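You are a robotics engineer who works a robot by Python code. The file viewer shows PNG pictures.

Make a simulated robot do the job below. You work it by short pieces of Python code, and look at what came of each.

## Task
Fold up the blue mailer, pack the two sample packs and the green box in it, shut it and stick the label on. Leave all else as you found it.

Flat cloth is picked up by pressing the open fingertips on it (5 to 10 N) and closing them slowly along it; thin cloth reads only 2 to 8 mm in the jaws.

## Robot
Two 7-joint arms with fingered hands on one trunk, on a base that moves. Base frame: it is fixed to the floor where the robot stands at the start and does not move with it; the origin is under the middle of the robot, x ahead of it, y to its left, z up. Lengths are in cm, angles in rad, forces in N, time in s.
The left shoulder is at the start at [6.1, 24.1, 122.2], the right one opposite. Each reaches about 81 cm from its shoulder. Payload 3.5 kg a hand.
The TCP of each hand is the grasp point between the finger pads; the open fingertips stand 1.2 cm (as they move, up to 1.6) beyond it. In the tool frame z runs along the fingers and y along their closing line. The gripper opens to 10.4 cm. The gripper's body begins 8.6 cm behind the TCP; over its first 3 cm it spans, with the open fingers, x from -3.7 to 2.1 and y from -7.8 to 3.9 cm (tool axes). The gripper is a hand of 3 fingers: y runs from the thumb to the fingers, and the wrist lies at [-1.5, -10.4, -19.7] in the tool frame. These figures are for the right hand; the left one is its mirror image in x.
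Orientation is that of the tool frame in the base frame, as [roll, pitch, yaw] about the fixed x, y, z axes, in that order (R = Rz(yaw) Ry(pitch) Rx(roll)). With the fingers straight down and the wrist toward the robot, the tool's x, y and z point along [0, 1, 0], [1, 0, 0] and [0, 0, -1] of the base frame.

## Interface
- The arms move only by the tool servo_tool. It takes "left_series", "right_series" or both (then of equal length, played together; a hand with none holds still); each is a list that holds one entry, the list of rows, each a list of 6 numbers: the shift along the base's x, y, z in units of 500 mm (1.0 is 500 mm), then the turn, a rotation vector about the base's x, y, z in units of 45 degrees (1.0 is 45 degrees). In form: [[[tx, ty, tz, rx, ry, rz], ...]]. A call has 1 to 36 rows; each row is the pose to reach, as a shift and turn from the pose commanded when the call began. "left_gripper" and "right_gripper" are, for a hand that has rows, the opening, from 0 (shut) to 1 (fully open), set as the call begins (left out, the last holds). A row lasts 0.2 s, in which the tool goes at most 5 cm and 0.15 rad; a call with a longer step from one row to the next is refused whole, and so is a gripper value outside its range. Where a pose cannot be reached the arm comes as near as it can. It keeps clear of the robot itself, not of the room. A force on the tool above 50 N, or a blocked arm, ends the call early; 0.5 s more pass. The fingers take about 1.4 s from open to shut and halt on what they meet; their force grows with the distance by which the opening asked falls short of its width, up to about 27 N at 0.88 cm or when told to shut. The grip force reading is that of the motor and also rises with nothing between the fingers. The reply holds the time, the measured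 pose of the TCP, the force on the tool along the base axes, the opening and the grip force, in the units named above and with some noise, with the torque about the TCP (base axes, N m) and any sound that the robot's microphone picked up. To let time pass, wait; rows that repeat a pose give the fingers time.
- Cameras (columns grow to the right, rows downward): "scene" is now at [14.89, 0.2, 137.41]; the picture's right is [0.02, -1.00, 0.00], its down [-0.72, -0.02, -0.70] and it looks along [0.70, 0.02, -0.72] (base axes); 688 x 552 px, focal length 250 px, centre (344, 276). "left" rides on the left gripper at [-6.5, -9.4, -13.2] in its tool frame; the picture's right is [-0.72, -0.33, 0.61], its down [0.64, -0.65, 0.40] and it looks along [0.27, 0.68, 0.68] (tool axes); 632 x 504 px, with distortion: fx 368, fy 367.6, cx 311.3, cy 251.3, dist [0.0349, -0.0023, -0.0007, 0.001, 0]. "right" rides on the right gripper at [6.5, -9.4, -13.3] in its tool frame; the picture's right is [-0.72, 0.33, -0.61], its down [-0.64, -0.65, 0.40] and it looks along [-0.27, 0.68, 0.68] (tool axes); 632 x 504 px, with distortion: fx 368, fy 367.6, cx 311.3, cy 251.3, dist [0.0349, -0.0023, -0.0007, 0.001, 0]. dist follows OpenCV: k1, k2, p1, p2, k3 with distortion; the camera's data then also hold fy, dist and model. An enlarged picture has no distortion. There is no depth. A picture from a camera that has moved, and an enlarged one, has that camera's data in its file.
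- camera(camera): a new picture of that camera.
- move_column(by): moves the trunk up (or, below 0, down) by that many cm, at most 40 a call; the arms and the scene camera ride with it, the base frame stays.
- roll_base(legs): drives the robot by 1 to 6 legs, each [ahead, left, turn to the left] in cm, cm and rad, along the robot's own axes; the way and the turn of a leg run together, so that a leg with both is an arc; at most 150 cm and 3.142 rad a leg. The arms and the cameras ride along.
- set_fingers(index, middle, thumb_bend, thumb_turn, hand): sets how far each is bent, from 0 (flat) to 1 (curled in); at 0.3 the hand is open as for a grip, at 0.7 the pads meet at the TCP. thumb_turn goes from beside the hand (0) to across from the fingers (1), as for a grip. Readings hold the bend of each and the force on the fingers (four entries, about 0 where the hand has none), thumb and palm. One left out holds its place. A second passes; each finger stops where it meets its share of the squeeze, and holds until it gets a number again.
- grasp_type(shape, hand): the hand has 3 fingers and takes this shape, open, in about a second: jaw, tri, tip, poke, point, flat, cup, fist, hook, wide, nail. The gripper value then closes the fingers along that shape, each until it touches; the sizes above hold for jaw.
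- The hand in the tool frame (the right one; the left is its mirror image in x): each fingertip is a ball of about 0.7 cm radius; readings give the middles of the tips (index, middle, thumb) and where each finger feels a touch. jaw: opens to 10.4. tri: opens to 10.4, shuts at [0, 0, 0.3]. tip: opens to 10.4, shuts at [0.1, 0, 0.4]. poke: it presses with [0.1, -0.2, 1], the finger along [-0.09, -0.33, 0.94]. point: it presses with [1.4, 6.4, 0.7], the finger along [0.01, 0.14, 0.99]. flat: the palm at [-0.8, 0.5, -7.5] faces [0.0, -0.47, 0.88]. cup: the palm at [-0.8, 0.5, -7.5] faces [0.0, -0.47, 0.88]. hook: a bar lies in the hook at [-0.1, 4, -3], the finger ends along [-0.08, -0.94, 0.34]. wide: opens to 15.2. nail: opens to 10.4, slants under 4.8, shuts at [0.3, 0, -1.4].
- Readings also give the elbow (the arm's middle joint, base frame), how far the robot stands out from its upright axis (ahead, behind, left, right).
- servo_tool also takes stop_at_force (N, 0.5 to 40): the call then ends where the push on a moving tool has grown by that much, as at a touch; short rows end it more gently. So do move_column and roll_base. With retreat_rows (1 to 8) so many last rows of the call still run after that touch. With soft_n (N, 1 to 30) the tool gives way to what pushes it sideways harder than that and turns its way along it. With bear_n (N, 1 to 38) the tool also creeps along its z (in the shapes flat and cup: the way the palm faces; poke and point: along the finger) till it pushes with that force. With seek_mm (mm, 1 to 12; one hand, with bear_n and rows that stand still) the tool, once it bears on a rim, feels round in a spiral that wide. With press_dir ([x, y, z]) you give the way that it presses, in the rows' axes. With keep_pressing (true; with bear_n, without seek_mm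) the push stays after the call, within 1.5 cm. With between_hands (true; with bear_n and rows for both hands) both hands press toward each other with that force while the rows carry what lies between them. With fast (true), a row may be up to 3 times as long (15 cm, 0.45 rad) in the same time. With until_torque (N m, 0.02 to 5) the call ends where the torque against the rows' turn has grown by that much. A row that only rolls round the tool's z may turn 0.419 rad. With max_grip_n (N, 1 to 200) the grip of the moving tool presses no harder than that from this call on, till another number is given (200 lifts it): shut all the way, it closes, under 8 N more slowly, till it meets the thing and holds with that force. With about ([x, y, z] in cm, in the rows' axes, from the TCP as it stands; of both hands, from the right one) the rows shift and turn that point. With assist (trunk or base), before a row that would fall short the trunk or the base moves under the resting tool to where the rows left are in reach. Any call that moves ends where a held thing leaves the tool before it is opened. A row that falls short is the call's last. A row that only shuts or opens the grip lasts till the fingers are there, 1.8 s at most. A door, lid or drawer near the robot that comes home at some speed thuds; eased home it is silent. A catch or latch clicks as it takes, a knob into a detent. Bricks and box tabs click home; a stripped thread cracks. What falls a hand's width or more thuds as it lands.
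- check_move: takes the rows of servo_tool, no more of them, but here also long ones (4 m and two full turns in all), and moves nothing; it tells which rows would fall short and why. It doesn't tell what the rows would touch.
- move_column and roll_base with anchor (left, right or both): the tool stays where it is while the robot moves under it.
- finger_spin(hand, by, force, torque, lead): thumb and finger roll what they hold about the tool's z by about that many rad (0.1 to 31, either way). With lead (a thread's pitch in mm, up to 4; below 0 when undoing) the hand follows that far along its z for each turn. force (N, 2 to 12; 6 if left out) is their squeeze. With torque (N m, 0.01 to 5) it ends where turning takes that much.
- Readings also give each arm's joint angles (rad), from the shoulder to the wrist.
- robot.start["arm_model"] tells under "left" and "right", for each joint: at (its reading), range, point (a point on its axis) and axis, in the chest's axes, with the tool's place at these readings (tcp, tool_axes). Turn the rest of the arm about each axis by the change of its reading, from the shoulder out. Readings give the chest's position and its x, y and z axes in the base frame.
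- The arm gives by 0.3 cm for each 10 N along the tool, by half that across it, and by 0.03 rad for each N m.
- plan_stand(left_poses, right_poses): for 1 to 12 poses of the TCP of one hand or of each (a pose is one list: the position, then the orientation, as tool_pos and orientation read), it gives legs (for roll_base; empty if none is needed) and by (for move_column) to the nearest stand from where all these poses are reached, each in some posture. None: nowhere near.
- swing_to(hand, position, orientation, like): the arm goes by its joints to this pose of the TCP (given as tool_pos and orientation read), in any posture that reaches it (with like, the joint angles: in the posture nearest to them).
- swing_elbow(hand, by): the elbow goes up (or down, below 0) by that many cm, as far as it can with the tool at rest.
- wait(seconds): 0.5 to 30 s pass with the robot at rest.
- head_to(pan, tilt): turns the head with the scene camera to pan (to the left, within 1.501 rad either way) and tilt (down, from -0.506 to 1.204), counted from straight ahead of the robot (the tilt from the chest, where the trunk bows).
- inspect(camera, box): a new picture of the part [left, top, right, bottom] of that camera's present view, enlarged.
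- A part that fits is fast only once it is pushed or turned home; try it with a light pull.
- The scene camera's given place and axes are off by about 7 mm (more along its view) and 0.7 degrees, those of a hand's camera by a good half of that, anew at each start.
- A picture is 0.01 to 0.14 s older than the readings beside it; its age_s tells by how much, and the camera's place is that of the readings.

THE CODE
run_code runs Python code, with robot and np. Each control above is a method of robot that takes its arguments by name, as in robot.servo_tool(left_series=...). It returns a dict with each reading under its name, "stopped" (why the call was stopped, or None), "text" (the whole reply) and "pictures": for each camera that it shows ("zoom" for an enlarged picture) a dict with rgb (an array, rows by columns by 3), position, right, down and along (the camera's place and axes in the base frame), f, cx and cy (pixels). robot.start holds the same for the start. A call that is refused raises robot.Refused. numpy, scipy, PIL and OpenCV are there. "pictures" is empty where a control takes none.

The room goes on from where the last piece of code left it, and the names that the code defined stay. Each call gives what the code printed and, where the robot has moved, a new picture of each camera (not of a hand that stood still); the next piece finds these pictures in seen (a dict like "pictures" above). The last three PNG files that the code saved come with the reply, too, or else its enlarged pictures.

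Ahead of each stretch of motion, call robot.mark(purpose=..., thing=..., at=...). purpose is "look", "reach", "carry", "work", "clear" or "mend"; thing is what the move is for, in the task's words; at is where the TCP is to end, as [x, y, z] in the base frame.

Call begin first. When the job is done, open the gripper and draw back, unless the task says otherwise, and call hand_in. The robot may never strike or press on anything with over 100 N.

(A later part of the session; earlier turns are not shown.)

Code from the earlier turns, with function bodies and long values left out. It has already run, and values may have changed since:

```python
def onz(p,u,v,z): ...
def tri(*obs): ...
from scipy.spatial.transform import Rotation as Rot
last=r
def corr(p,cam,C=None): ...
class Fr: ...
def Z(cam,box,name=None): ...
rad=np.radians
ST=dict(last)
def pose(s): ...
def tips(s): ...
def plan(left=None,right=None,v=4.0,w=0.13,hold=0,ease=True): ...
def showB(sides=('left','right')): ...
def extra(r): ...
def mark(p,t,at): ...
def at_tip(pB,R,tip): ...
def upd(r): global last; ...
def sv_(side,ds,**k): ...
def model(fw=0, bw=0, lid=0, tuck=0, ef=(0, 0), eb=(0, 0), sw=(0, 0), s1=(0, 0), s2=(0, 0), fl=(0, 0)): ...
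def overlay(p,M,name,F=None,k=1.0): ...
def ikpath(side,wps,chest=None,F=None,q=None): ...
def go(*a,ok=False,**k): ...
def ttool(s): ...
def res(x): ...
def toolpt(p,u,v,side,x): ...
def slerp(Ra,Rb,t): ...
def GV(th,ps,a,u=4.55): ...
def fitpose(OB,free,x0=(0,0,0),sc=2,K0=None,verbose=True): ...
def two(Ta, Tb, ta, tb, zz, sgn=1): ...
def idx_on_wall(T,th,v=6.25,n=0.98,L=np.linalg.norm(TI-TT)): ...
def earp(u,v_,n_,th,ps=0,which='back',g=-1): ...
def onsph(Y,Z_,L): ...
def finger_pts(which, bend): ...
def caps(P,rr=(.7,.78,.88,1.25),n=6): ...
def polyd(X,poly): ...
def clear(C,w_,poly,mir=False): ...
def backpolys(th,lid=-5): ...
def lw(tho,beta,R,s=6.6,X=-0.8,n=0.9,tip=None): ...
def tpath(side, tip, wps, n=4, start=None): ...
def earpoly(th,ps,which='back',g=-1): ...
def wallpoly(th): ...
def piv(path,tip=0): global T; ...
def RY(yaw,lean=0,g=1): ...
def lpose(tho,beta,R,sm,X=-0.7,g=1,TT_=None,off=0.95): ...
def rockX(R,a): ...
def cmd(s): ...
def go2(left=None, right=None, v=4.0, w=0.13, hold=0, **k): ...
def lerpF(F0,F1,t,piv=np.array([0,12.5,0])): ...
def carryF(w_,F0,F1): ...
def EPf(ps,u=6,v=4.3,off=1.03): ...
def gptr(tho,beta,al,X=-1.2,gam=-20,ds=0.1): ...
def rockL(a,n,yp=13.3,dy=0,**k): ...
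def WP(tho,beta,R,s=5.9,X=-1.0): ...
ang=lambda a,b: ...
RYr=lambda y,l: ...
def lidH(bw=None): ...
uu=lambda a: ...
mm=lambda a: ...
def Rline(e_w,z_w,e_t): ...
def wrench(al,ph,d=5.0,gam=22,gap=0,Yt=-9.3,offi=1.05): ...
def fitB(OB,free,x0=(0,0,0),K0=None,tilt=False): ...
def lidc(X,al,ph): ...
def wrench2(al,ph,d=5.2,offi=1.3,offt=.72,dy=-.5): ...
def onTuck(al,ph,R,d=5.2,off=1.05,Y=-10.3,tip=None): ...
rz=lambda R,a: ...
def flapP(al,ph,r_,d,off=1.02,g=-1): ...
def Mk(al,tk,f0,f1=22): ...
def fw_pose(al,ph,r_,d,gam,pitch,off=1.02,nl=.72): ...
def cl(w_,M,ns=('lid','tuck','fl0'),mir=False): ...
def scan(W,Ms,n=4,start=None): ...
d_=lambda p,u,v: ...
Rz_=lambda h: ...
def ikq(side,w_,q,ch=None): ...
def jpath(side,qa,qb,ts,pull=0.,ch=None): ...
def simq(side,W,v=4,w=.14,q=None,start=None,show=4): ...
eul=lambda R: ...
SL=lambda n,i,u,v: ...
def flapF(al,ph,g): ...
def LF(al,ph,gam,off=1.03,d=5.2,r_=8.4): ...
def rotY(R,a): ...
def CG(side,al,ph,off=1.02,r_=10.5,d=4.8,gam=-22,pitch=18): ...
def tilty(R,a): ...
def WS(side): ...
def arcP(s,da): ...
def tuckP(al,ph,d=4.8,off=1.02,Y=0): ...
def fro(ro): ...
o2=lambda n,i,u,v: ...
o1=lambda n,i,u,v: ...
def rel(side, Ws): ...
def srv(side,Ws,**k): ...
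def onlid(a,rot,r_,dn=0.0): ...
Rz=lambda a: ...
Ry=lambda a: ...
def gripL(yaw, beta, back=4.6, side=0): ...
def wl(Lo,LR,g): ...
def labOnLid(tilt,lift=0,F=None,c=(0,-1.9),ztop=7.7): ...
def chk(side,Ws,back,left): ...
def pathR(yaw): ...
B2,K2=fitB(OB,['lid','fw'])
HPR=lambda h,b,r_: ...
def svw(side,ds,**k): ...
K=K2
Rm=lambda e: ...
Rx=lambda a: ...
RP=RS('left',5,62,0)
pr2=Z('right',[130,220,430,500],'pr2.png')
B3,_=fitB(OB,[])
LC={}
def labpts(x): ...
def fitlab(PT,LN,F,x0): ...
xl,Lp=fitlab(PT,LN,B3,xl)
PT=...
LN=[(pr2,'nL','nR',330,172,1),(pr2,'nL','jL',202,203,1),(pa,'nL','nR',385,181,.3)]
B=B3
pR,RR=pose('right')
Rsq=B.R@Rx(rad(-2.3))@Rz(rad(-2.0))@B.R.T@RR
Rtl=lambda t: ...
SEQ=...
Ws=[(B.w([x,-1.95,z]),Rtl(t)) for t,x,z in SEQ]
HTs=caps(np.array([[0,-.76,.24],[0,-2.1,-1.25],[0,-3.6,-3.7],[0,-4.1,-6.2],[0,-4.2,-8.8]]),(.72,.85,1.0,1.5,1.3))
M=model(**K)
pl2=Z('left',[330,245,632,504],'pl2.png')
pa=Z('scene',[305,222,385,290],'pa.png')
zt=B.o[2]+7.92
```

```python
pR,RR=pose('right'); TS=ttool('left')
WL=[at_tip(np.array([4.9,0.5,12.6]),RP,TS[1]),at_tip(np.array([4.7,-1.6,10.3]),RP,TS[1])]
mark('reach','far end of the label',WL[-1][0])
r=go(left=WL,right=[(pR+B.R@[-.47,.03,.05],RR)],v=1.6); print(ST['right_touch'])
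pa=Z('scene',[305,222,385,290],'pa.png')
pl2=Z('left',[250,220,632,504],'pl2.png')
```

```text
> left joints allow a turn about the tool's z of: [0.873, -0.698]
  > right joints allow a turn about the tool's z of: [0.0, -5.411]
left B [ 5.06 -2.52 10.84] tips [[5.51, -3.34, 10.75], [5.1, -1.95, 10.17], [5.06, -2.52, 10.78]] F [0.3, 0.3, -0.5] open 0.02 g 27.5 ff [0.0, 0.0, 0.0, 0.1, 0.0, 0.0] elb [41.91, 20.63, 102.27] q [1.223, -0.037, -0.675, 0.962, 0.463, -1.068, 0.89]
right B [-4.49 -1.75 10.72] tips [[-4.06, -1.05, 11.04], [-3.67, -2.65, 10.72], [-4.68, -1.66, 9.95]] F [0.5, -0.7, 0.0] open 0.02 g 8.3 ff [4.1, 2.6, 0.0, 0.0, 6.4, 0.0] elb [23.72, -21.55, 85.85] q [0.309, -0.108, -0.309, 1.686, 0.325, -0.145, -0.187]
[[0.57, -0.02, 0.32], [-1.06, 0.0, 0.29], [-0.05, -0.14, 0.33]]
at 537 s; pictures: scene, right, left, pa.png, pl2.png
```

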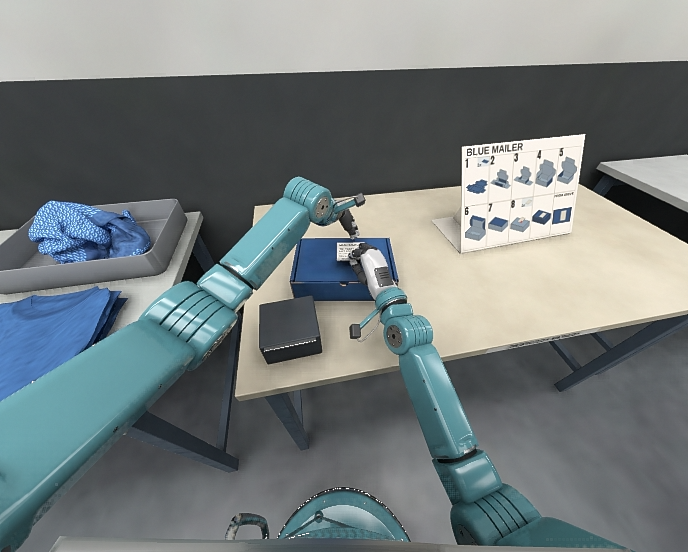

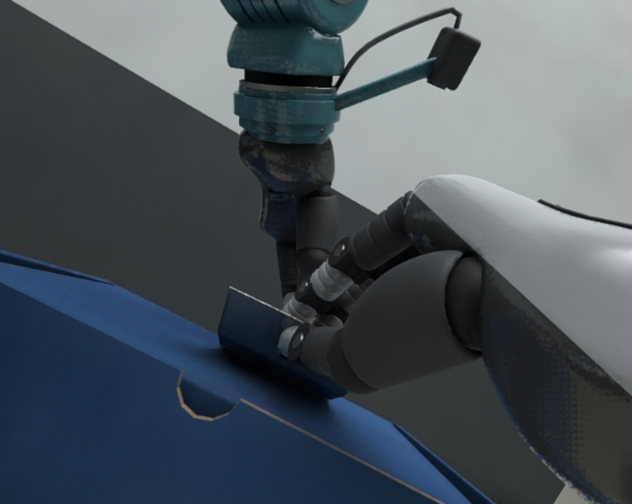

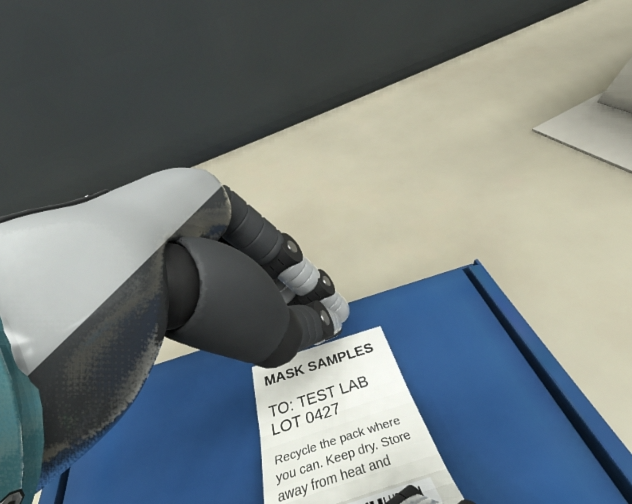

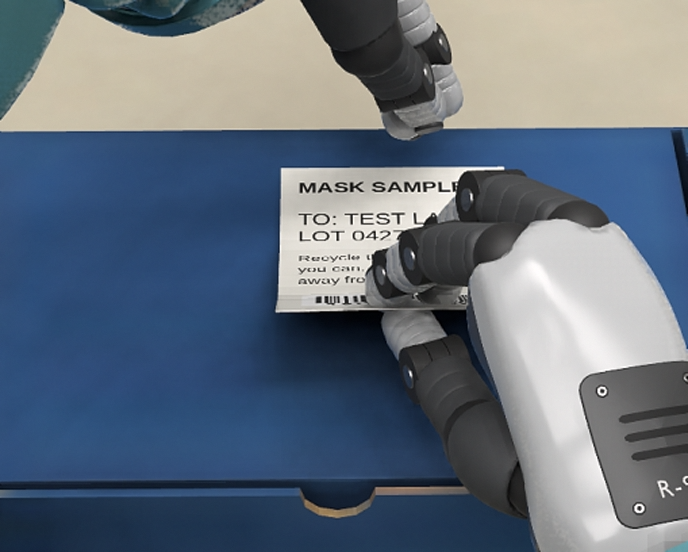

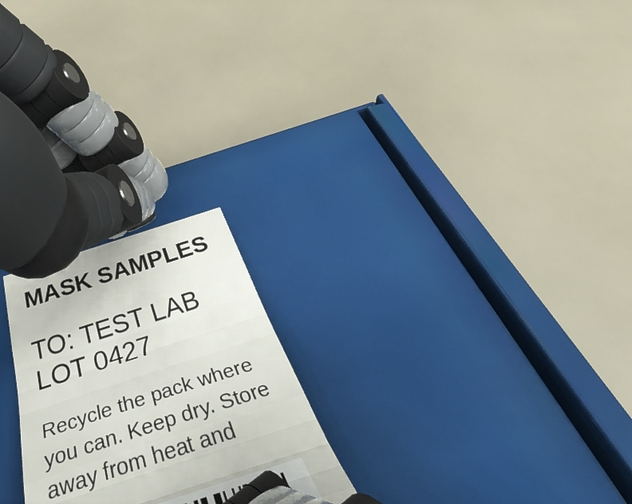

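```python
OB=[(pl2,'out0',2,381,97),(pl2,'lid',0,358,110)]
o=B.w([-.42,.1,0]); B=Fr(o[0],o[1],B.h,B.o[2])
print(B.b(onz(pl2,220,207,B.o[2]+7.92)),B.b(onz(pl2,381,97,B.o[2]+7.95)),B.b(tips('left')))
tl=B.b(tips('left'))[1]; sh=np.array([5.25,-1.95,8.6])-tl
mark('work','press the label on',pose('left')[0]+B.R@sh)
r=sv_('left',[sh*.4,sh*.75,sh,sh+[0,0,-.15],sh+[0,0,-.15],sh+[0,0,-.15]],bear_n=6,press_dir=[0,0,-1],keep_pressing=True)
pR,RR=pose('right')
mark('clear','label',pR+B.R@[-4,-.5,.6])
r=sv_('right',[[0,0,.1],[0,0,.25],[0,0,.3],[-.5,-.1,.35],[-1.4,-.3,.45],[-2.6,-.6,.55],[-3.8,-1.0,.8]],right_gripper=0.09); showB(['left'])
pa=Z('scene',[305,222,385,290],'pa.png')
```

```text
[ 6.01 -5.9   7.92] [  8.16 -12.78   7.95] [[ 5.93 -3.44 10.75]
 [ 5.52 -2.05 10.17]
 [ 5.48 -2.62 10.78]]
  > left joints allow a turn about the tool's z of: [0.873, -0.698]
left B [ 5.11 -2.5   9.22] tips [[5.56, -3.32, 9.13], [5.15, -1.93, 8.55], [5.11, -2.5, 9.16]] F [2.8, 0.6, 6.3] open 0.02 g 26.8 ff [0.1, 0.1, 0.0, 0.0, 0.0, 0.1] elb [41.35, 20.94, 101.43] q [1.189, -0.033, -0.677, 0.965, 0.445, -1.035, 0.888]
touch None
  > right joints allow a turn about the tool's z of: [0.0, -2.618]
right B [-7.81 -2.9  11.58] tips [[-6.99, -2.17, 12.64], [-6.4, -3.75, 12.34], [-8.52, -2.65, 9.93]] F [0.4, 0.0, 0.2] open 1.76 g 0.1 ff [0.0, 0.0, 0.1, 0.0, 0.8, 0.1] elb [20.89, -23.51, 85.27] q [0.206, -0.037, -0.353, 1.864, 0.037, -0.195, 0.131]
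touch [None, None, [0.09, -1.03, 0.06]]
left B [ 5.02 -2.54  9.44] tips [[5.46, -3.37, 9.35], [5.05, -1.97, 8.77], [5.02, -2.54, 9.38]] F [-0.4, -0.6, 6.1] open 0.02 g 27.2 ff [0.0, 0.0, 0.0, 0.0, 0.0, 0.0] elb [41.72, 21.06, 101.19] q [1.187, -0.031, -0.677, 0.969, 0.445, -1.038, 0.89]
at 540 s; pictures: scene, right, left, pa.png
```

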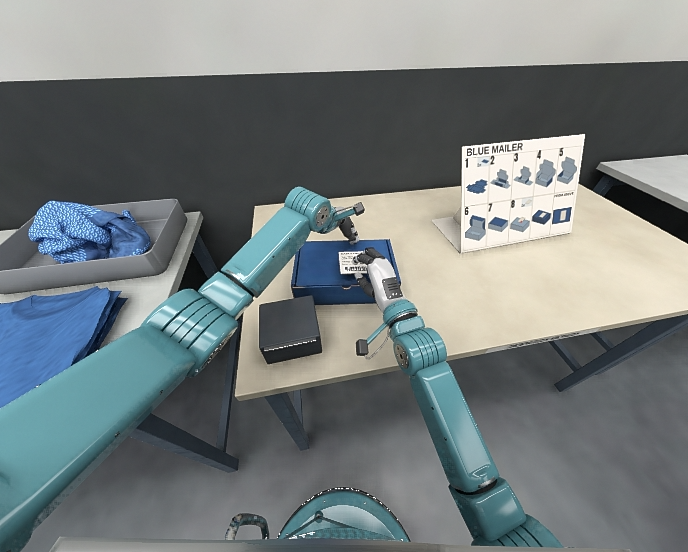

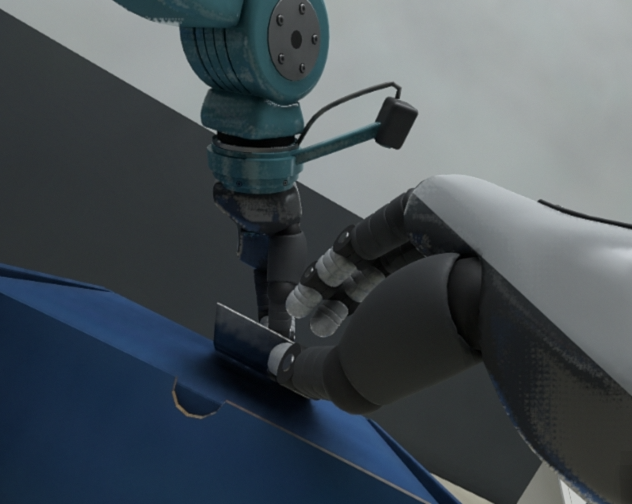

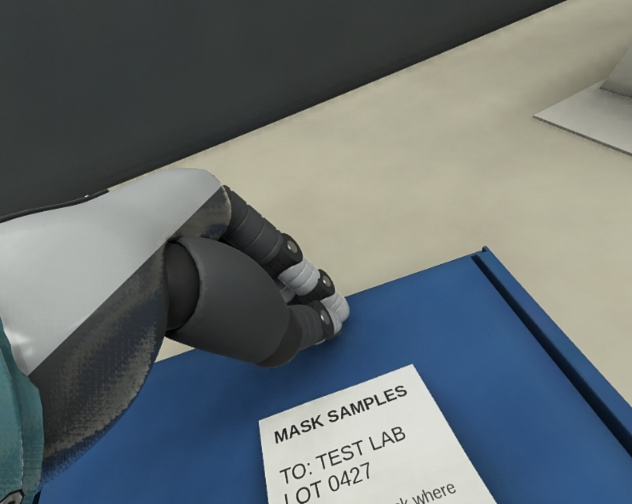

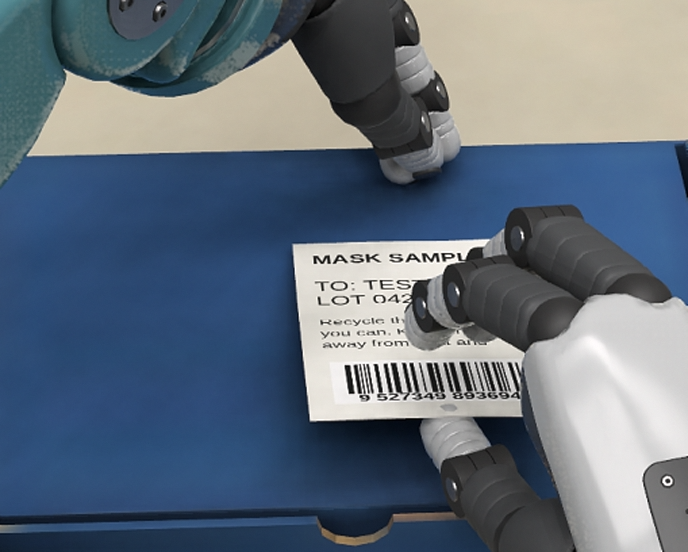

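```python
print(last['text'])
pr2=Z('right',[190,270,350,420],'pr2.png')
pl2=Z('left',[230,230,550,504],'pl2.png')
ps=Z('scene',[280,222,410,322],'ps.png')
```

```text
clock: 540.2
left_tool_pos: [78.14, -0.69, 89.74]
left_orientation: [3.13, 0.498, 1.734]
left_contact_force: [-0.4, -0.6, 6.1]
left_still pressing with: 6
left_wrist_torque: [-0.01, 0.04, -0.02]
left_opening: 0.02
left_gripper_force: 27.2
left_shape: jaw
left_bend: [0.7, 0.72, 0.73, 1.0]
left_finger forces: [0.0, 0.0, 0.0, 0.0, 0.0, 0.0]
left_fingertips: [[-0.71, 0.37, 0.49], [0.82, 0.08, 0.32], [0.03, 0.0, 0.05]]
left_joint angles: [1.187, -0.031, -0.677, 0.969, 0.445, -1.038, 0.89]
left_elbow: [41.72, 21.06, 101.19]
right_tool_pos: [65.38, -2.06, 91.88]
right_orientation: [2.069, -0.187, 2.004]
right_contact_force: [0.4, 0.0, 0.2]
right_wrist_torque: [0.02, -0.01, 0.0]
right_opening: 1.76
right_gripper_force: 0.1
right_shape: wide
right_bend: [0.65, 0.65, 0.62, 1.0]
right_finger forces: [0.0, 0.0, 0.1, 0.0, 0.8, 0.1]
right_fingertips: [[0.59, 1.34, 0.43], [-1.12, 1.36, 0.43], [0.16, -1.78, 0.31]]
right_touch: [-, -, [0.09, -1.03, 0.06]]
right_joint angles: [0.206, -0.037, -0.353, 1.864, 0.037, -0.195, 0.131]
right_elbow: [20.89, -23.51, 85.27]
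right joints allow a turn about the tool's z of: [0.0, -2.618]
trunk travel left (down, up): [-24.9, 50.5]
robot x, y, heading: [7.94, -2.09, 0.052]
stands out: [74.5, 24.0, 30.3, 29.6]
chest position: [13.94, -1.88, 115.54]
chest axes: [[0.9841, 0.0487, -0.171], [-0.0494, 0.9988, 0.0], [0.1708, 0.0084, 0.9853]]
head pan, tilt: [0.023, 0.801]
at 540 s; pictures: pr2.png, pl2.png, ps.png
```

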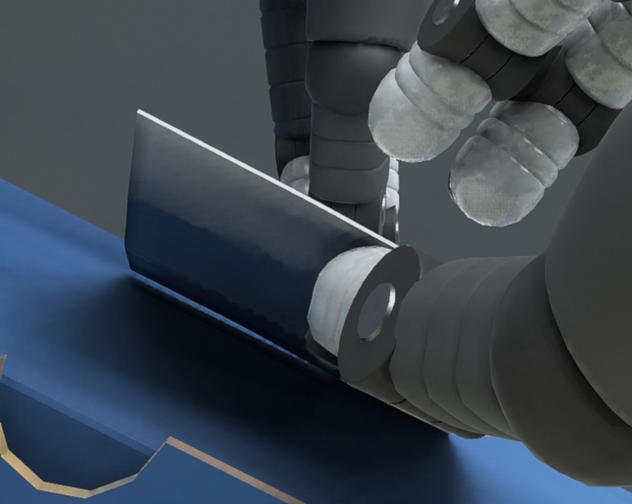

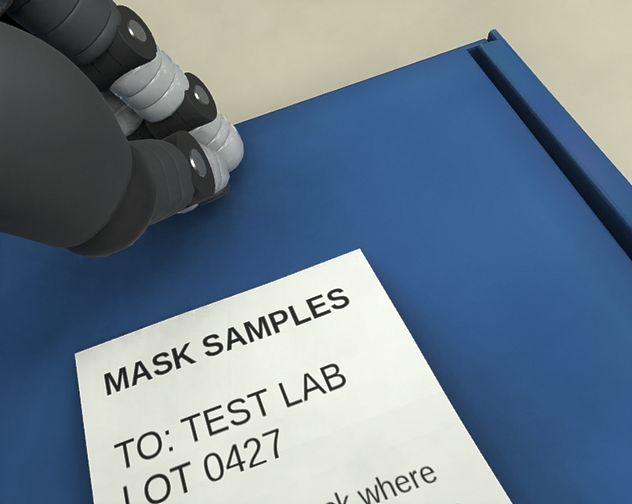

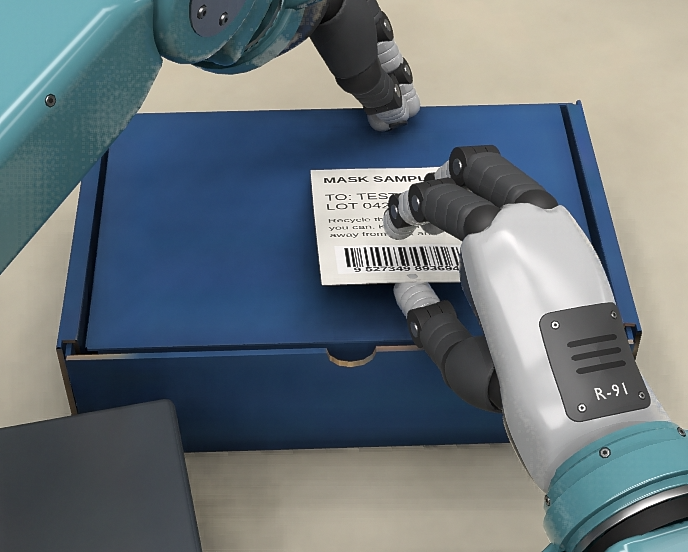

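```python
pl=corr(robot.camera(camera='left')['pictures']['left'],'left')
pl3=Z('left',[0,340,220,504],'pl3.png')
OBs=[o1('out0',2,579,101),o1('front',5,66,358),o1('front',2,376,348),o1('front',4,327,350),o1('lid',2,87,348),o1('lid',0,560,104),o1('out1',1,59,346),o1('out0',1,640,329)]
Bs,_=fitB(OBs,[]); print('scene',Bs.o,np.degrees(Bs.h),' offset scene->hand cam',B3.o-B2.o,np.degrees(B3.h-B2.h))
o=Bs.o+(B3.o-B2.o); B4=Fr(o[0],o[1],Bs.h+B3.h-B2.h,B.o[2])
for nm,u,v,z in[('corner',493,32,7.95),('lid R',468,49,7.95),('back edge',245,122,7.95),('back edge',460,51,7.95),('fL',75,353,7.85),('fR',360,249,7.85)]: print(nm,B4.b(onz(pl2,u,v,B.o[2]+z)).round(2))
print('R tips',B4.b(tips('right')).round(2),'L tips',B4.b(tips('left')).round(2))
X,e=tri((ps,321,285),(pr2,138,110)); print('near L',B4.b(X).round(2),e)
```

```text
shift [-1.58 -0.13  1.29] tilt 0.0 {} res [0.6, 1.8, 1.1, 1.1, 1.3, 1.4, 2.0, 3.2]
scene [71.37  1.19 80.3 ] 5.8293095590070365  offset scene->hand cam [ 0.57 -0.14  0.  ] -0.27017307500708004
corner [  8.14 -12.47   7.95]
lid R [  7.85 -11.49   7.95]
back edge [ 7.96 -4.49  7.95]
back edge [  7.87 -11.25   7.95]
fL [3.17 1.57 7.85]
fR [ 3.26 -5.89  7.85]
R tips [[-6.   -1.75 12.64]
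 [-5.44 -3.33 12.34]
 [-7.53 -2.2   9.93]] L tips [[ 6.43 -3.16  9.35]
 [ 6.05 -1.76  8.77]
 [ 6.   -2.33  9.38]]
near L [-8.32  1.44 10.83] [0.02, 0.02]
at 540 s; pictures: pl3.png
```

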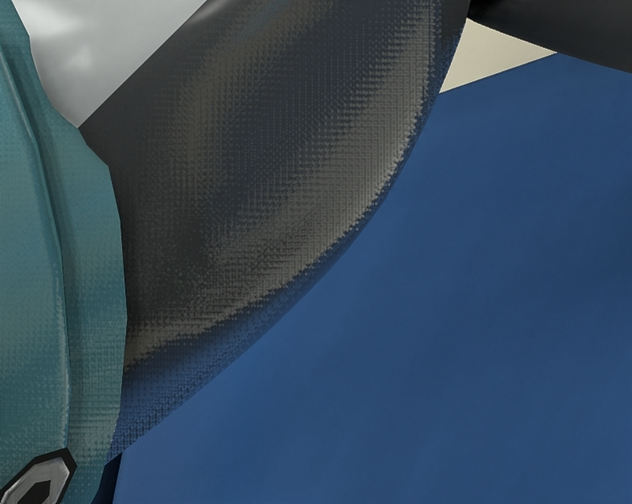

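```python
B=B4
def RF(hd_,p):
    f=np.array([np.cos(rad(hd_))*np.cos(rad(p)),np.sin(rad(hd_))*np.cos(rad(p)),-np.sin(rad(p))]); n=np.array([-np.cos(rad(hd_))*np.sin(rad(p)),-np.sin(rad(hd_))*np.sin(rad(p)),-np.cos(rad(p))])
    ft=np.array([0,.882,.471]); nt=np.array([0,-.471,.882])
    return B.R@np.stack([np.cross(f,n),f,n],1)@np.stack([[1,0,0],ft,nt],1).T
TF=np.array([.25,10.6,-1.9])
pL,RL=pose('left')
for hd_,p in[(-60,38),(-68,38),(-75,38),(-68,32)]:
    R=RF(hd_,p); print(hd_,p,'turn',np.degrees(Rot.from_matrix(R@RL.T).magnitude()).round())
    Wl=[at_tip(np.array(x),R,TF) for x in([4,4,15.],[4,-1.9,8.6],[-5,-1.9,8.3])]
    ikpath('left',Wl); print(robot.check_move(**plan(Wl,None))['text'][:150].split('\n')[0])
```

```text
-60 38 turn 72.0
tcp [-1.6 13.2 15. ] err 0.0 0 q [ 1.34  0.28 -0.67  1.17  1.04 -1.61 -0.43] elb [-27.  32.  25.] wr [-4. 20. 36.] d 52
tcp [-1.6  7.3  8.6] err 0.0 0 q [ 1.27  0.15 -0.74  1.06  0.95 -1.46 -0.41] elb [-27.  28.  23.] wr [-4. 14. 30.] d 53
tcp [-10.6   7.3   8.3] err 0.0 0 q [ 1.06  0.3  -0.75  1.61  0.92 -1.59 -0.14] elb [-30.  32.  18.] wr [-13.  14.  29.] d 44
every row is in reach
-68 38 turn 80.0
tcp [-0.3 13.9 15. ] err 0.0 0 q [ 1.39  0.23 -0.63  0.99  1.05 -1.63 -0.66] elb [-26.  30.  27.] wr [-1. 21. 36.] d 54
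tcp [-0.3  8.   8.6] err 0.0 0 q [ 1.32  0.1  -0.69  0.88  0.98 -1.47 -0.66] elb [-26.  26.  25.] wr [-1. 15. 30.] d 55
tcp [-9.3  8.   8.3] err 0.0 0 q [ 1.08  0.26 -0.69  1.51  0.96 -1.61 -0.36] elb [-30.  32.  18.] wr [-10.  15.  29.] d 46
every row is in reach
-75 38 turn 86.0
tcp [ 1.  14.3 15. ] err 0.0 0 q [ 1.45  0.16 -0.58  0.78  1.03 -1.64 -0.89] elb [-25.  29.  29.] wr [ 1. 21. 36.] d 56
tcp [1.  8.4 8.6] err 0.0 0 q [ 1.4   0.03 -0.63  0.64  0.98 -1.46 -0.91] elb [-26.  24.  27.] wr [ 1. 15. 30.] d 57
tcp [-8.   8.4  8.3] err 0.0 0 q [ 1.09  0.22 -0.63  1.4   0.97 -1.65 -0.55] elb [-30.  30.  19.] wr [-8. 15. 29.] d 48
every row is in reach
-68 32 turn 78.0
tcp [-0.2 13.8 13.8] err 0.0 0 q [ 1.31  0.27 -0.58  1.07  1.1  -1.56 -0.68] elb [-27.  32.  25.] wr [-2. 23. 34.] d 53
tcp [-0.2  7.9  7.4] err 0.0 0 q [ 1.24  0.15 -0.65  0.97  1.02 -1.4  -0.68] elb [-27.  28.  22.] wr [-2. 17. 28.] d 54
tcp [-9.2  7.9  7.1] err 0.0 0 q [ 1.    0.31 -0.65  1.56  0.98 -1.51 -0.39] elb [-31.  33.  17.] wr [-11.  17.  28.] d 45
every row is in reach
at 540 s; pictures: scene
```

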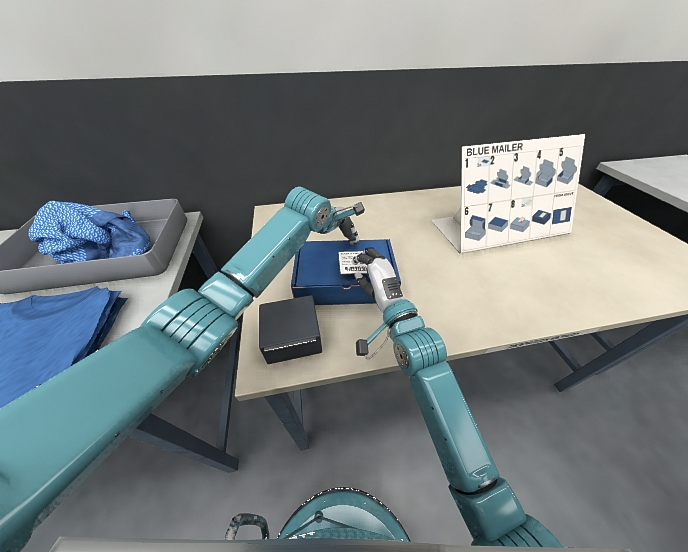

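```python
RFl=RF(-65,34)
HL=at_tip(np.array([6.5,5.5,15.5]),RFl,TF)
pL,RL=pose('left'); pR,RR=pose('right')
Wl=[(pL+[0,0,2.5],RL),(pL+B.R@[-1.5,7,6],slerp(RL,RFl,.45)),HL]
mark('mend','label',pR)
r=go(left=Wl,right=[(pR+[0,0,.01],RR)],v=3,right_gripper=0.0,max_grip_n=8); print(ST['right_touch'])
r=upd(robot.grasp_type(shape='flat',hand='left')); extra(r); showB(); print(ST['left_fingertips'],ttool('left'),ST['right_touch'])
pa=Z('scene',[305,222,385,290],'pa.png')
pr2=Z('right',[130,220,430,500],'pr2.png')
```

```text
> left joints allow a turn about the tool's z of: [0.175, -2.269]
  > right joints allow a turn about the tool's z of: [0.0, -2.618]
left B [ 2.01 15.27 14.07] tips [[1.57, 14.71, 13.5], [3.22, 15.7, 13.82], [2.1, 15.4, 14.05]] F [-0.5, 0.3, 0.0] open 0.02 g 7.4 ff [0.1, 0.1, 0.1, 0.0, 0.0, 0.0] elb [43.17, 30.15, 108.15] q [1.428, 0.276, -0.719, 0.89, 1.169, -1.487, -0.696]
right B [-6.85 -2.48 11.53] tips [[-6.78, -1.75, 11.58], [-5.99, -3.34, 11.41], [-7.16, -2.4, 10.57]] F [0.0, -0.4, 0.0] open 0.0 g 7.6 ff [5.0, 1.9, 0.0, 0.0, 6.3, 0.0] elb [20.89, -23.51, 85.27] q [0.208, -0.037, -0.353, 1.866, 0.038, -0.195, 0.131]
[[0.65, -0.42, 0.34], [-1.16, -0.34, 0.35], [0.07, -0.35, 0.32]]
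left B [ 2.   15.23 14.07] tips [[4.97, 6.39, 14.92], [7.35, 6.52, 14.41], [0.46, 8.09, 17.85]] F [0.8, 0.4, 0.3] open 0.02 g 0.1 ff [0.0, 0.0, 0.0, 0.1, 0.1, 0.1] elb [43.17, 30.15, 108.15] q [1.428, 0.276, -0.721, 0.89, 1.168, -1.487, -0.693]
right B [-6.86 -2.47 11.53] tips [[-6.79, -1.75, 11.58], [-6.09, -3.42, 11.32], [-7.17, -2.4, 10.57]] F [0.4, 1.0, -0.4] open 0.0 g 8.1 ff [4.9, 2.1, 0.0, 0.0, 6.3, 0.1] elb [20.45, -23.59, 85.26] q [0.208, -0.038, -0.353, 1.866, 0.038, -0.195, 0.131]
[[-1.07, 9.12, -1.83], [1.14, 10.07, -1.41], [-4.42, 5.37, -4.39]] [[-1.07  9.12 -1.83]
 [ 1.14 10.07 -1.41]
 [-4.42  5.37 -4.39]] [[0.62, -0.37, 0.34], [-1.21, -0.31, 0.31], [0.13, -0.37, 0.32]]
at 544 s; pictures: scene, right, left, pa.png, pr2.png
```

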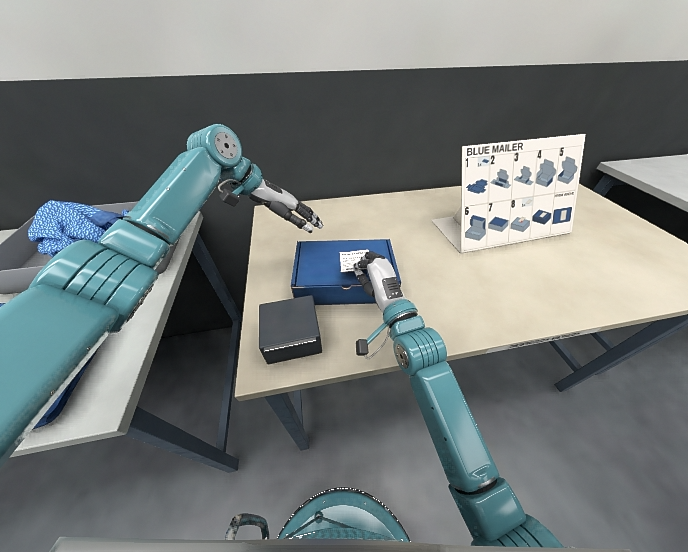

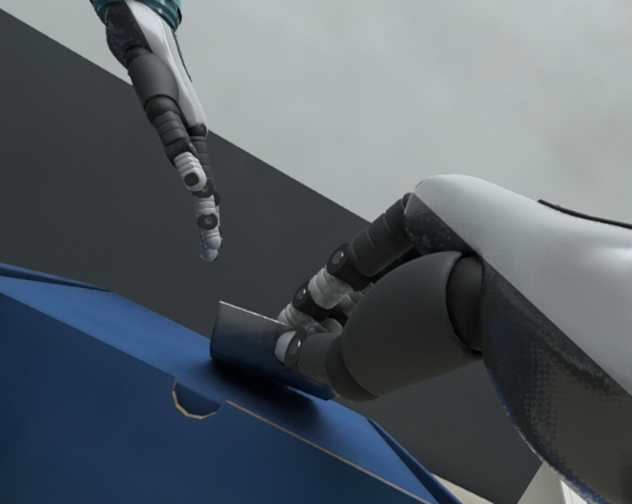

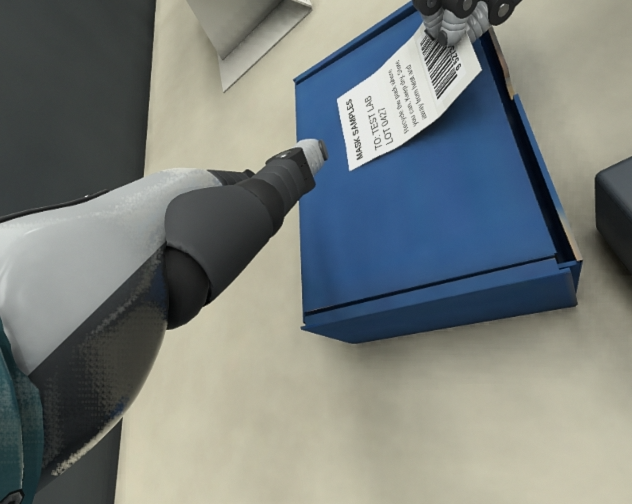

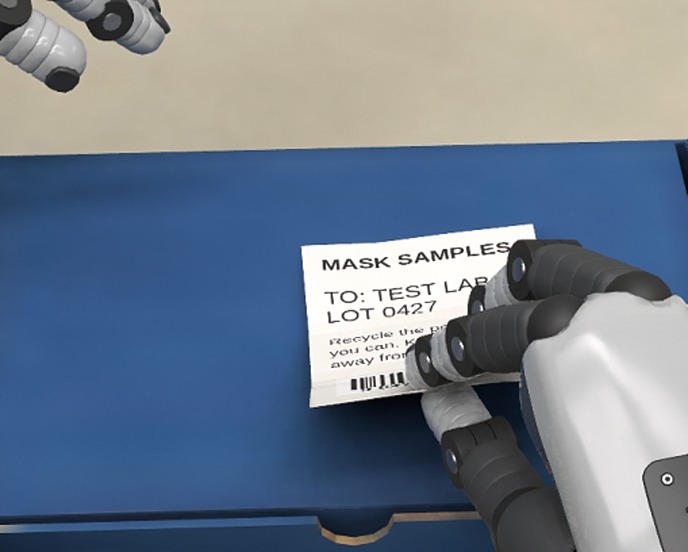

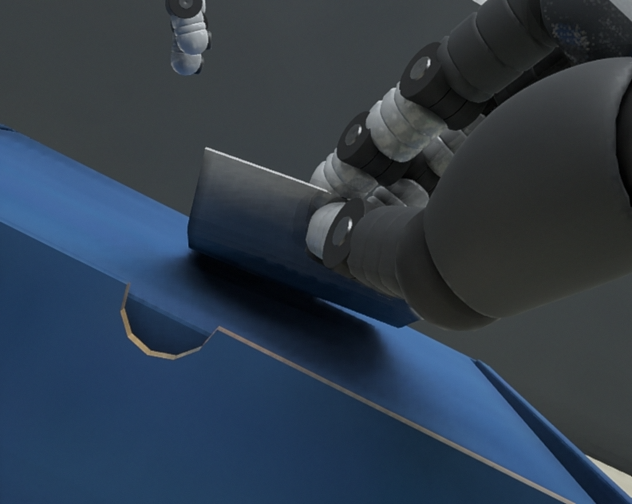

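```python
pl2=Z('left',[285,0,515,190],'pl2.png')
pb=Z('scene',[334,242,374,278],'pb.png')
```

```text
at 544 s; pictures: pl2.png, pb.png
```

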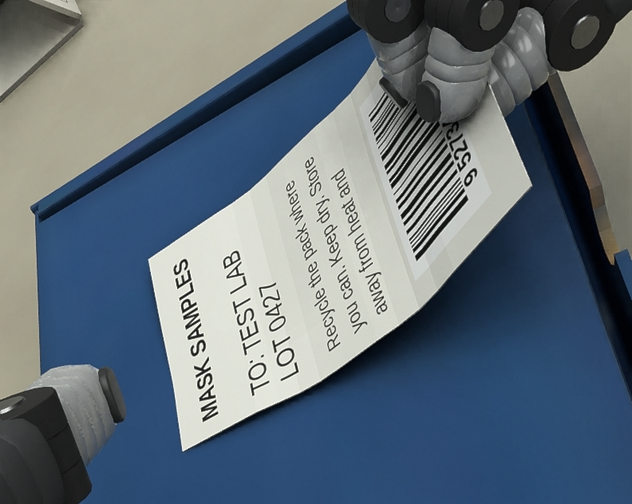

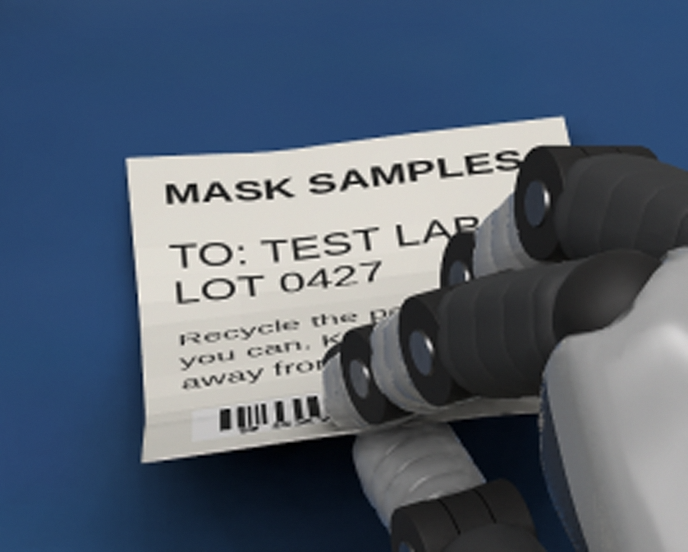

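```python
pR,RR=pose('right')
Rt_=lambda d:B.R@Ry(rad(d))@B.R.T@RR
Ws=[(pR+B.R@np.array(s),Rt_(d)) for s,d in[([.15,0,.4],0),([.45,0,1.1],-2),([.9,.05,2.0],-5),([1.5,.1,2.9],-9),([2.2,.2,3.7],-12),([2.8,.3,4.2],-14),([3.1,.35,4.4],-15),([3.1,.35,4.4],-15)]]
mark('mend','label',Ws[-1][0])
r=srv('right',Ws)
pl2=Z('left',[275,0,515,190],'pl2.png')
pr2=Z('right',[130,220,430,500],'pr2.png')
pa=Z('scene',[305,222,385,290],'pa.png')
```

```text
> right joints allow a turn about the tool's z of: [0.0, -2.618]
right B [-3.72 -2.16 15.91] tips [[-3.66, -1.43, 15.97], [-2.91, -3.11, 15.91], [-3.85, -1.92, 14.9]] F [0.0, 0.4, -0.4] open 0.0 g 8.2 ff [4.8, 2.3, 0.0, 0.0, 6.6, 0.0] elb [24.35, -23.74, 85.77] q [0.332, -0.026, -0.37, 1.696, 0.028, 0.105, 0.113]
touch [[0.59, -0.38, 0.34], [-1.12, -0.3, 0.25], [0.1, -0.4, 0.33]]
at 546 s; pictures: scene, right, pl2.png, pr2.png, pa.png
```

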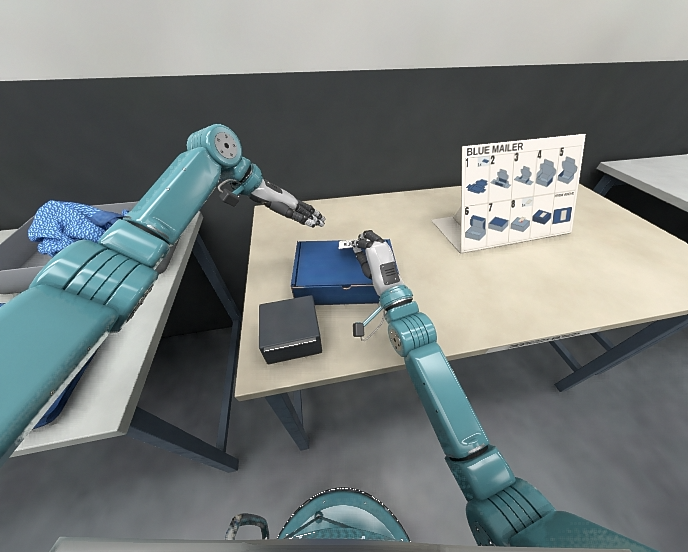

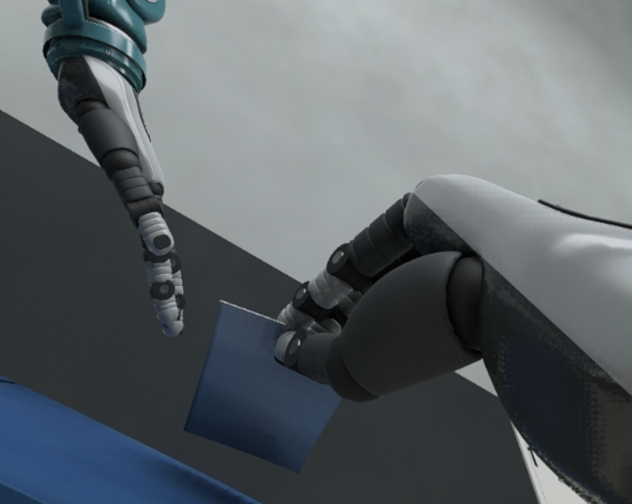

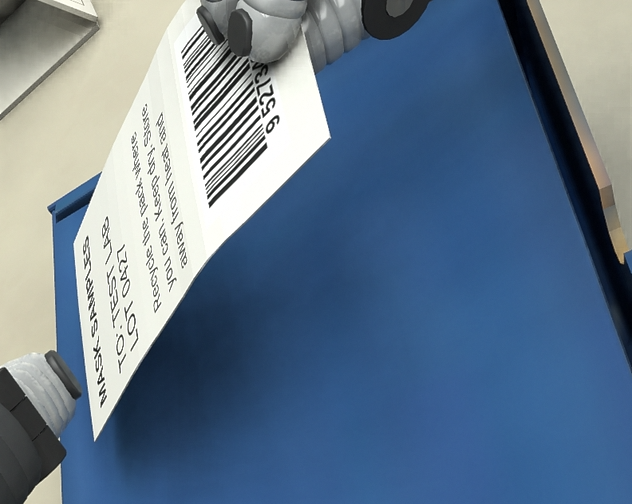

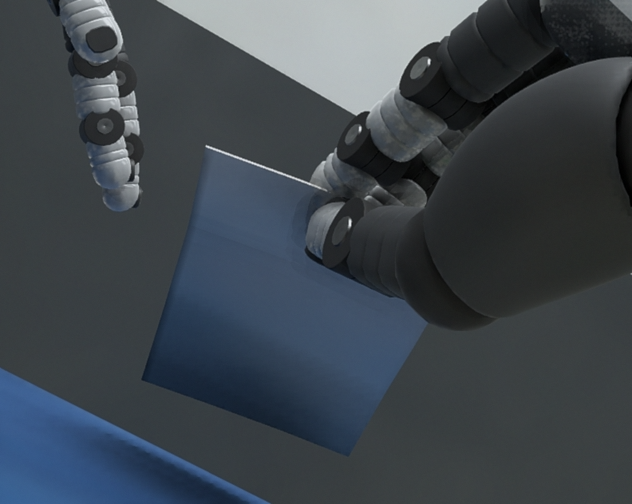

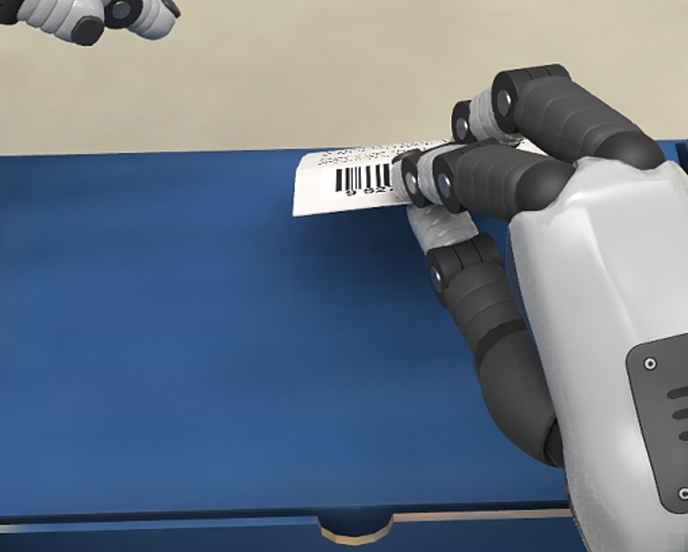

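```python
pl=corr(robot.camera(camera='left')['pictures']['left'],'left')
pl3=Z('left',[285,60,595,350],'pl3.png')
for k,ob in[('far L',[(pl2,95,441),(pr2,142,380)]),('far R',[(pl2,74,244),(pr2,349,456)]),('near L',[(pl2,330,138),(pr2,206,146)]),('near L s',[(pl2,330,138),(pa,293,216)])]:
    X,e=tri(*ob); LC[k]=X; print(k,B.b(X).round(2),e)
print(np.linalg.norm(LC['far L']-LC['far R']),np.linalg.norm(LC['far L']-LC['near L']))
M=model(**K); overlay(pl3,{k:M[k] for k in('lid','out0','out1','back','front')},'o.png',k=2)
```

```text
far L [5.18 1.3  9.6 ] [0.18, 0.18]
far R [ 5.09 -6.09 10.32] [0.17, 0.17]
near L [-4.47  1.84 15.04] [0.16, 0.16]
near L s [-4.42  1.78 14.79] [0.01, 0.01]
7.425818249615535 11.086079052480223
at 546 s; pictures: pl3.png, o.png
```

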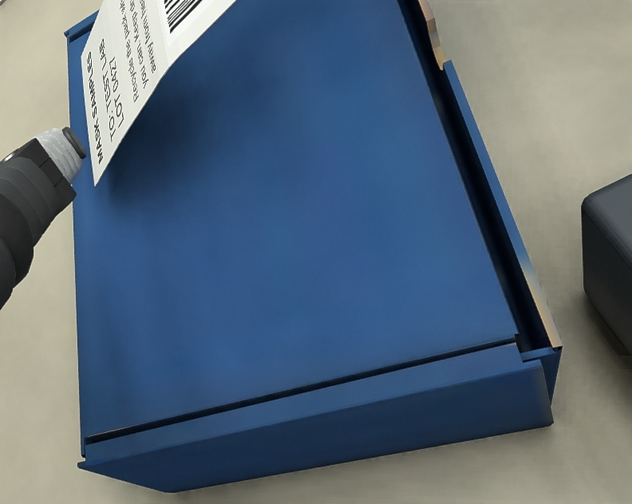

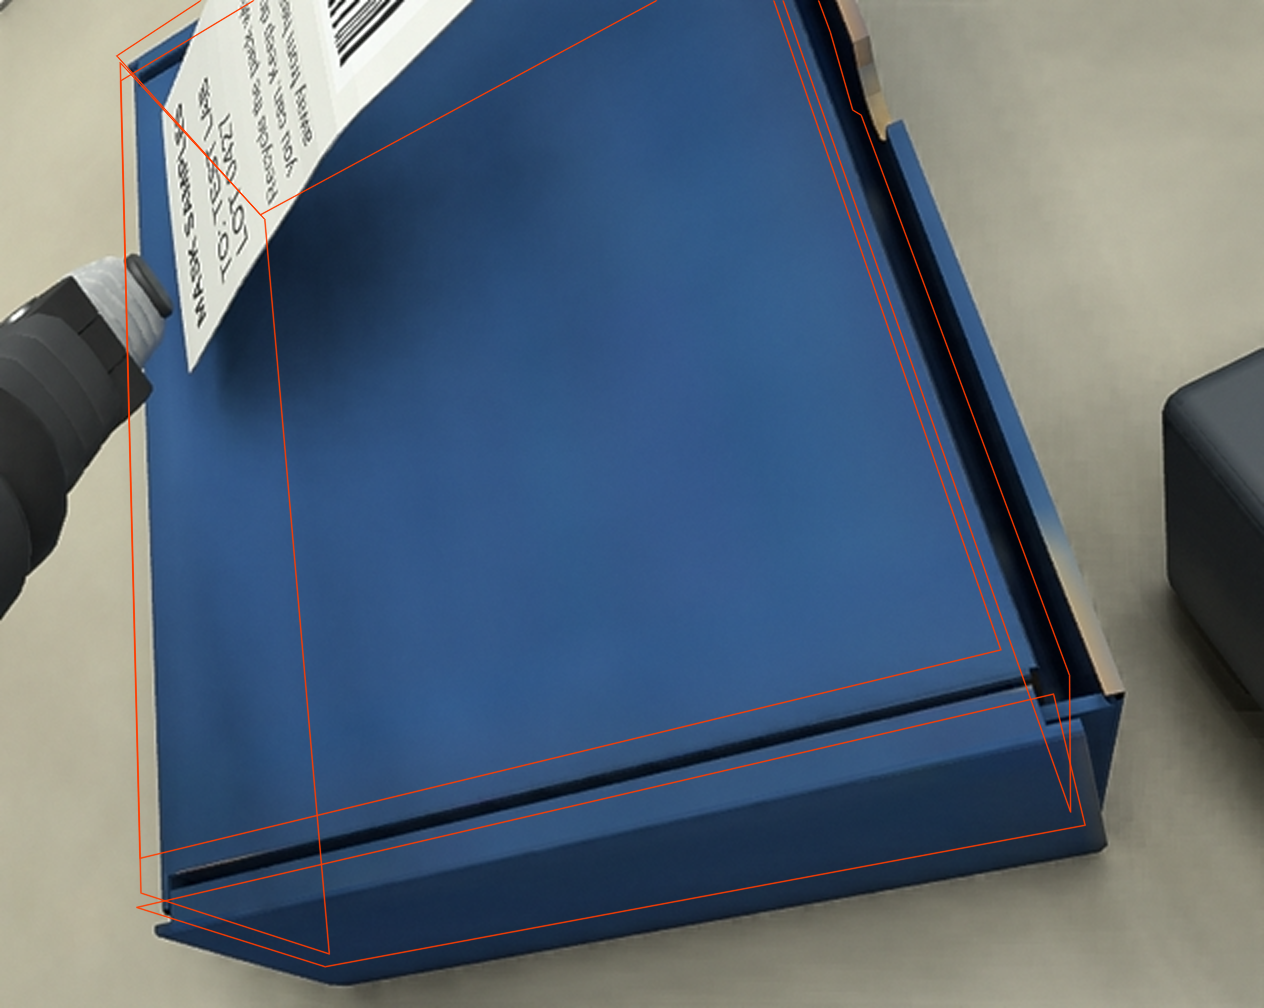

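```python
OB=[(pl3,'out0',2,66,33),(pl3,'out1',2,79,464),(pl3,'out1',1,540,360),(pl3,'out1',0,552,423),(pl3,'out1',3,170,491),(pl3,'lid',2,515,335),(pl3,'lid',3,84,437),(pl3,'front',5,557,347),(pl3,'front',4,446,63)]
B5,K5=fitB(OB,['fw','lid']); print(B5.o,np.degrees(B5.h))
PT=[(pl2,'fL',95,441,1),(pl2,'fR',74,244,1),(pl2,'nL',330,138,1),(pr2,'fR',349,456,.3),(pr2,'fL',142,380,.3),(pr2,'nL',206,146,.3),(pl2,'jL',224,243,.3)]
LN=[(pl2,'nL','nR',314,72,1),(pl2,'nL','jL',275,192,1),(pr2,'nL','nR',322,189,.3),(pl2,'nR','jR',185,10,.3)]
xl,Lp=fitlab(PT,LN,B5,np.array([-4.2,-2.2,15.2,-4,18,-1,3.8,11,-2.]))
print('TCP',B5.b(pose('right')[0]))
```

```text
shift [-0.26  0.47  0.  ] tilt -0.0 {'fw': 85.7, 'lid': 92.0} res [5.0, 5.8, 2.7, 2.6, 2.6, 0.3, 9.3, 1.4, 2.1]
[71.63  1.49 80.3 ] 5.560615135645696
[-4.23 -2.15 15.36 -5.67 20.35 -2.27  3.18 10.91 -1.8 ] [-0.2  0.1 -0.3 -1.1 -0.3 -0.6 -2.6  1.1 -3.6  0.4 -4.3 -0.1  0.   0.   0.  -0.1  2.   0.1]
{'nL': [-4.21, 1.58, 15.02], 'nR': [-4.25, -5.89, 15.71], 'jL': [-1.24, 1.46, 13.91], 'jR': [-1.27, -6.0, 14.6], 'fL': [5.37, 1.02, 9.55], 'fR': [5.34, -6.44, 10.24]} yaw -0.3 roll -5.3
TCP [-3.45 -2.63 15.91]
at 546 s; pictures: none, as the robot has not moved
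```

```python
B=B5;K=K5
pR,RR=pose('right'); PP_=np.array([0.05,-.38,.33]); P0=B.b(pR+RR@PP_); print(P0)
Rsq=B.R@Rx(rad(5.3))@Rz(rad(.3))@B.R.T@RR
Rtl=lambda t:B.R@Ry(rad(t-13))@B.R.T@Rsq
y=P0[1]+.2; dx=P0[0]+3.28
SEQ=[(13,-3.26,14.7),(13,-3.22,13.9),(13.5,-3.25,13.3),(16,-3.6,12.6),(19,-3.95,11.95),(23,-4.25,11.3),(26,-4.38,10.85),(28,-4.42,10.55),(28,-4.42,10.55)]
Ws=[at_tip(np.array([P0[0],P0[1]+.1,15.2]),slerp(RR,Rsq,.6),PP_)]+[at_tip(np.array([x+dx,y,z]),Rtl(t),PP_) for t,x,z in SEQ]
HT2=HTs.copy(); HT2[:,1]-=.25*np.clip(1+HT2[:,2]/9,0,1)
M=model(**K); print([round(float(clear(HT2,Ws[-1],M[n])[0]),2) for n in('lid','front')],[B.b(Ws[-1][0]+Ws[-1][1]@np.array(x)).round(1).tolist() for x in([6.5,-9.4,-13.3],[-1.5,-10.4,-19.7])])
print(robot.check_move(right_series=[rel('right',Ws)])['text'][:60])
mark('mend','label',Ws[-1][0])
r=srv('right',Ws)
pl2=Z('left',[275,0,515,190],'pl2.png')
pa=Z('scene',[305,222,385,290],'pa.png')
```

```text
[-3.28 -2.46 15.47]
[1.04, 0.74] [[-22.0, -1.1, 10.5], [-25.2, -10.9, 10.3]]
every row is in reach
right fingertips at the last pose, as 
  > right joints allow a turn about the tool's z of: [0.0, -2.967]
right B [-4.51 -2.44 10.98] tips [[-4.42, -1.72, 11.09], [-3.76, -3.38, 10.68], [-4.9, -2.1, 10.06]] F [-0.4, 0.1, -0.5] open 0.0 g 8.0 ff [5.1, 2.3, 0.0, 0.1, 6.8, 0.1] elb [21.82, -21.25, 85.7] q [0.239, -0.113, -0.312, 1.752, 0.152, -0.11, 0.045]
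touch [[0.6, -0.44, 0.33], [-1.11, -0.29, 0.33], [0.13, -0.47, 0.31]]
at 548 s; pictures: scene, right, pl2.png, pa.png
```

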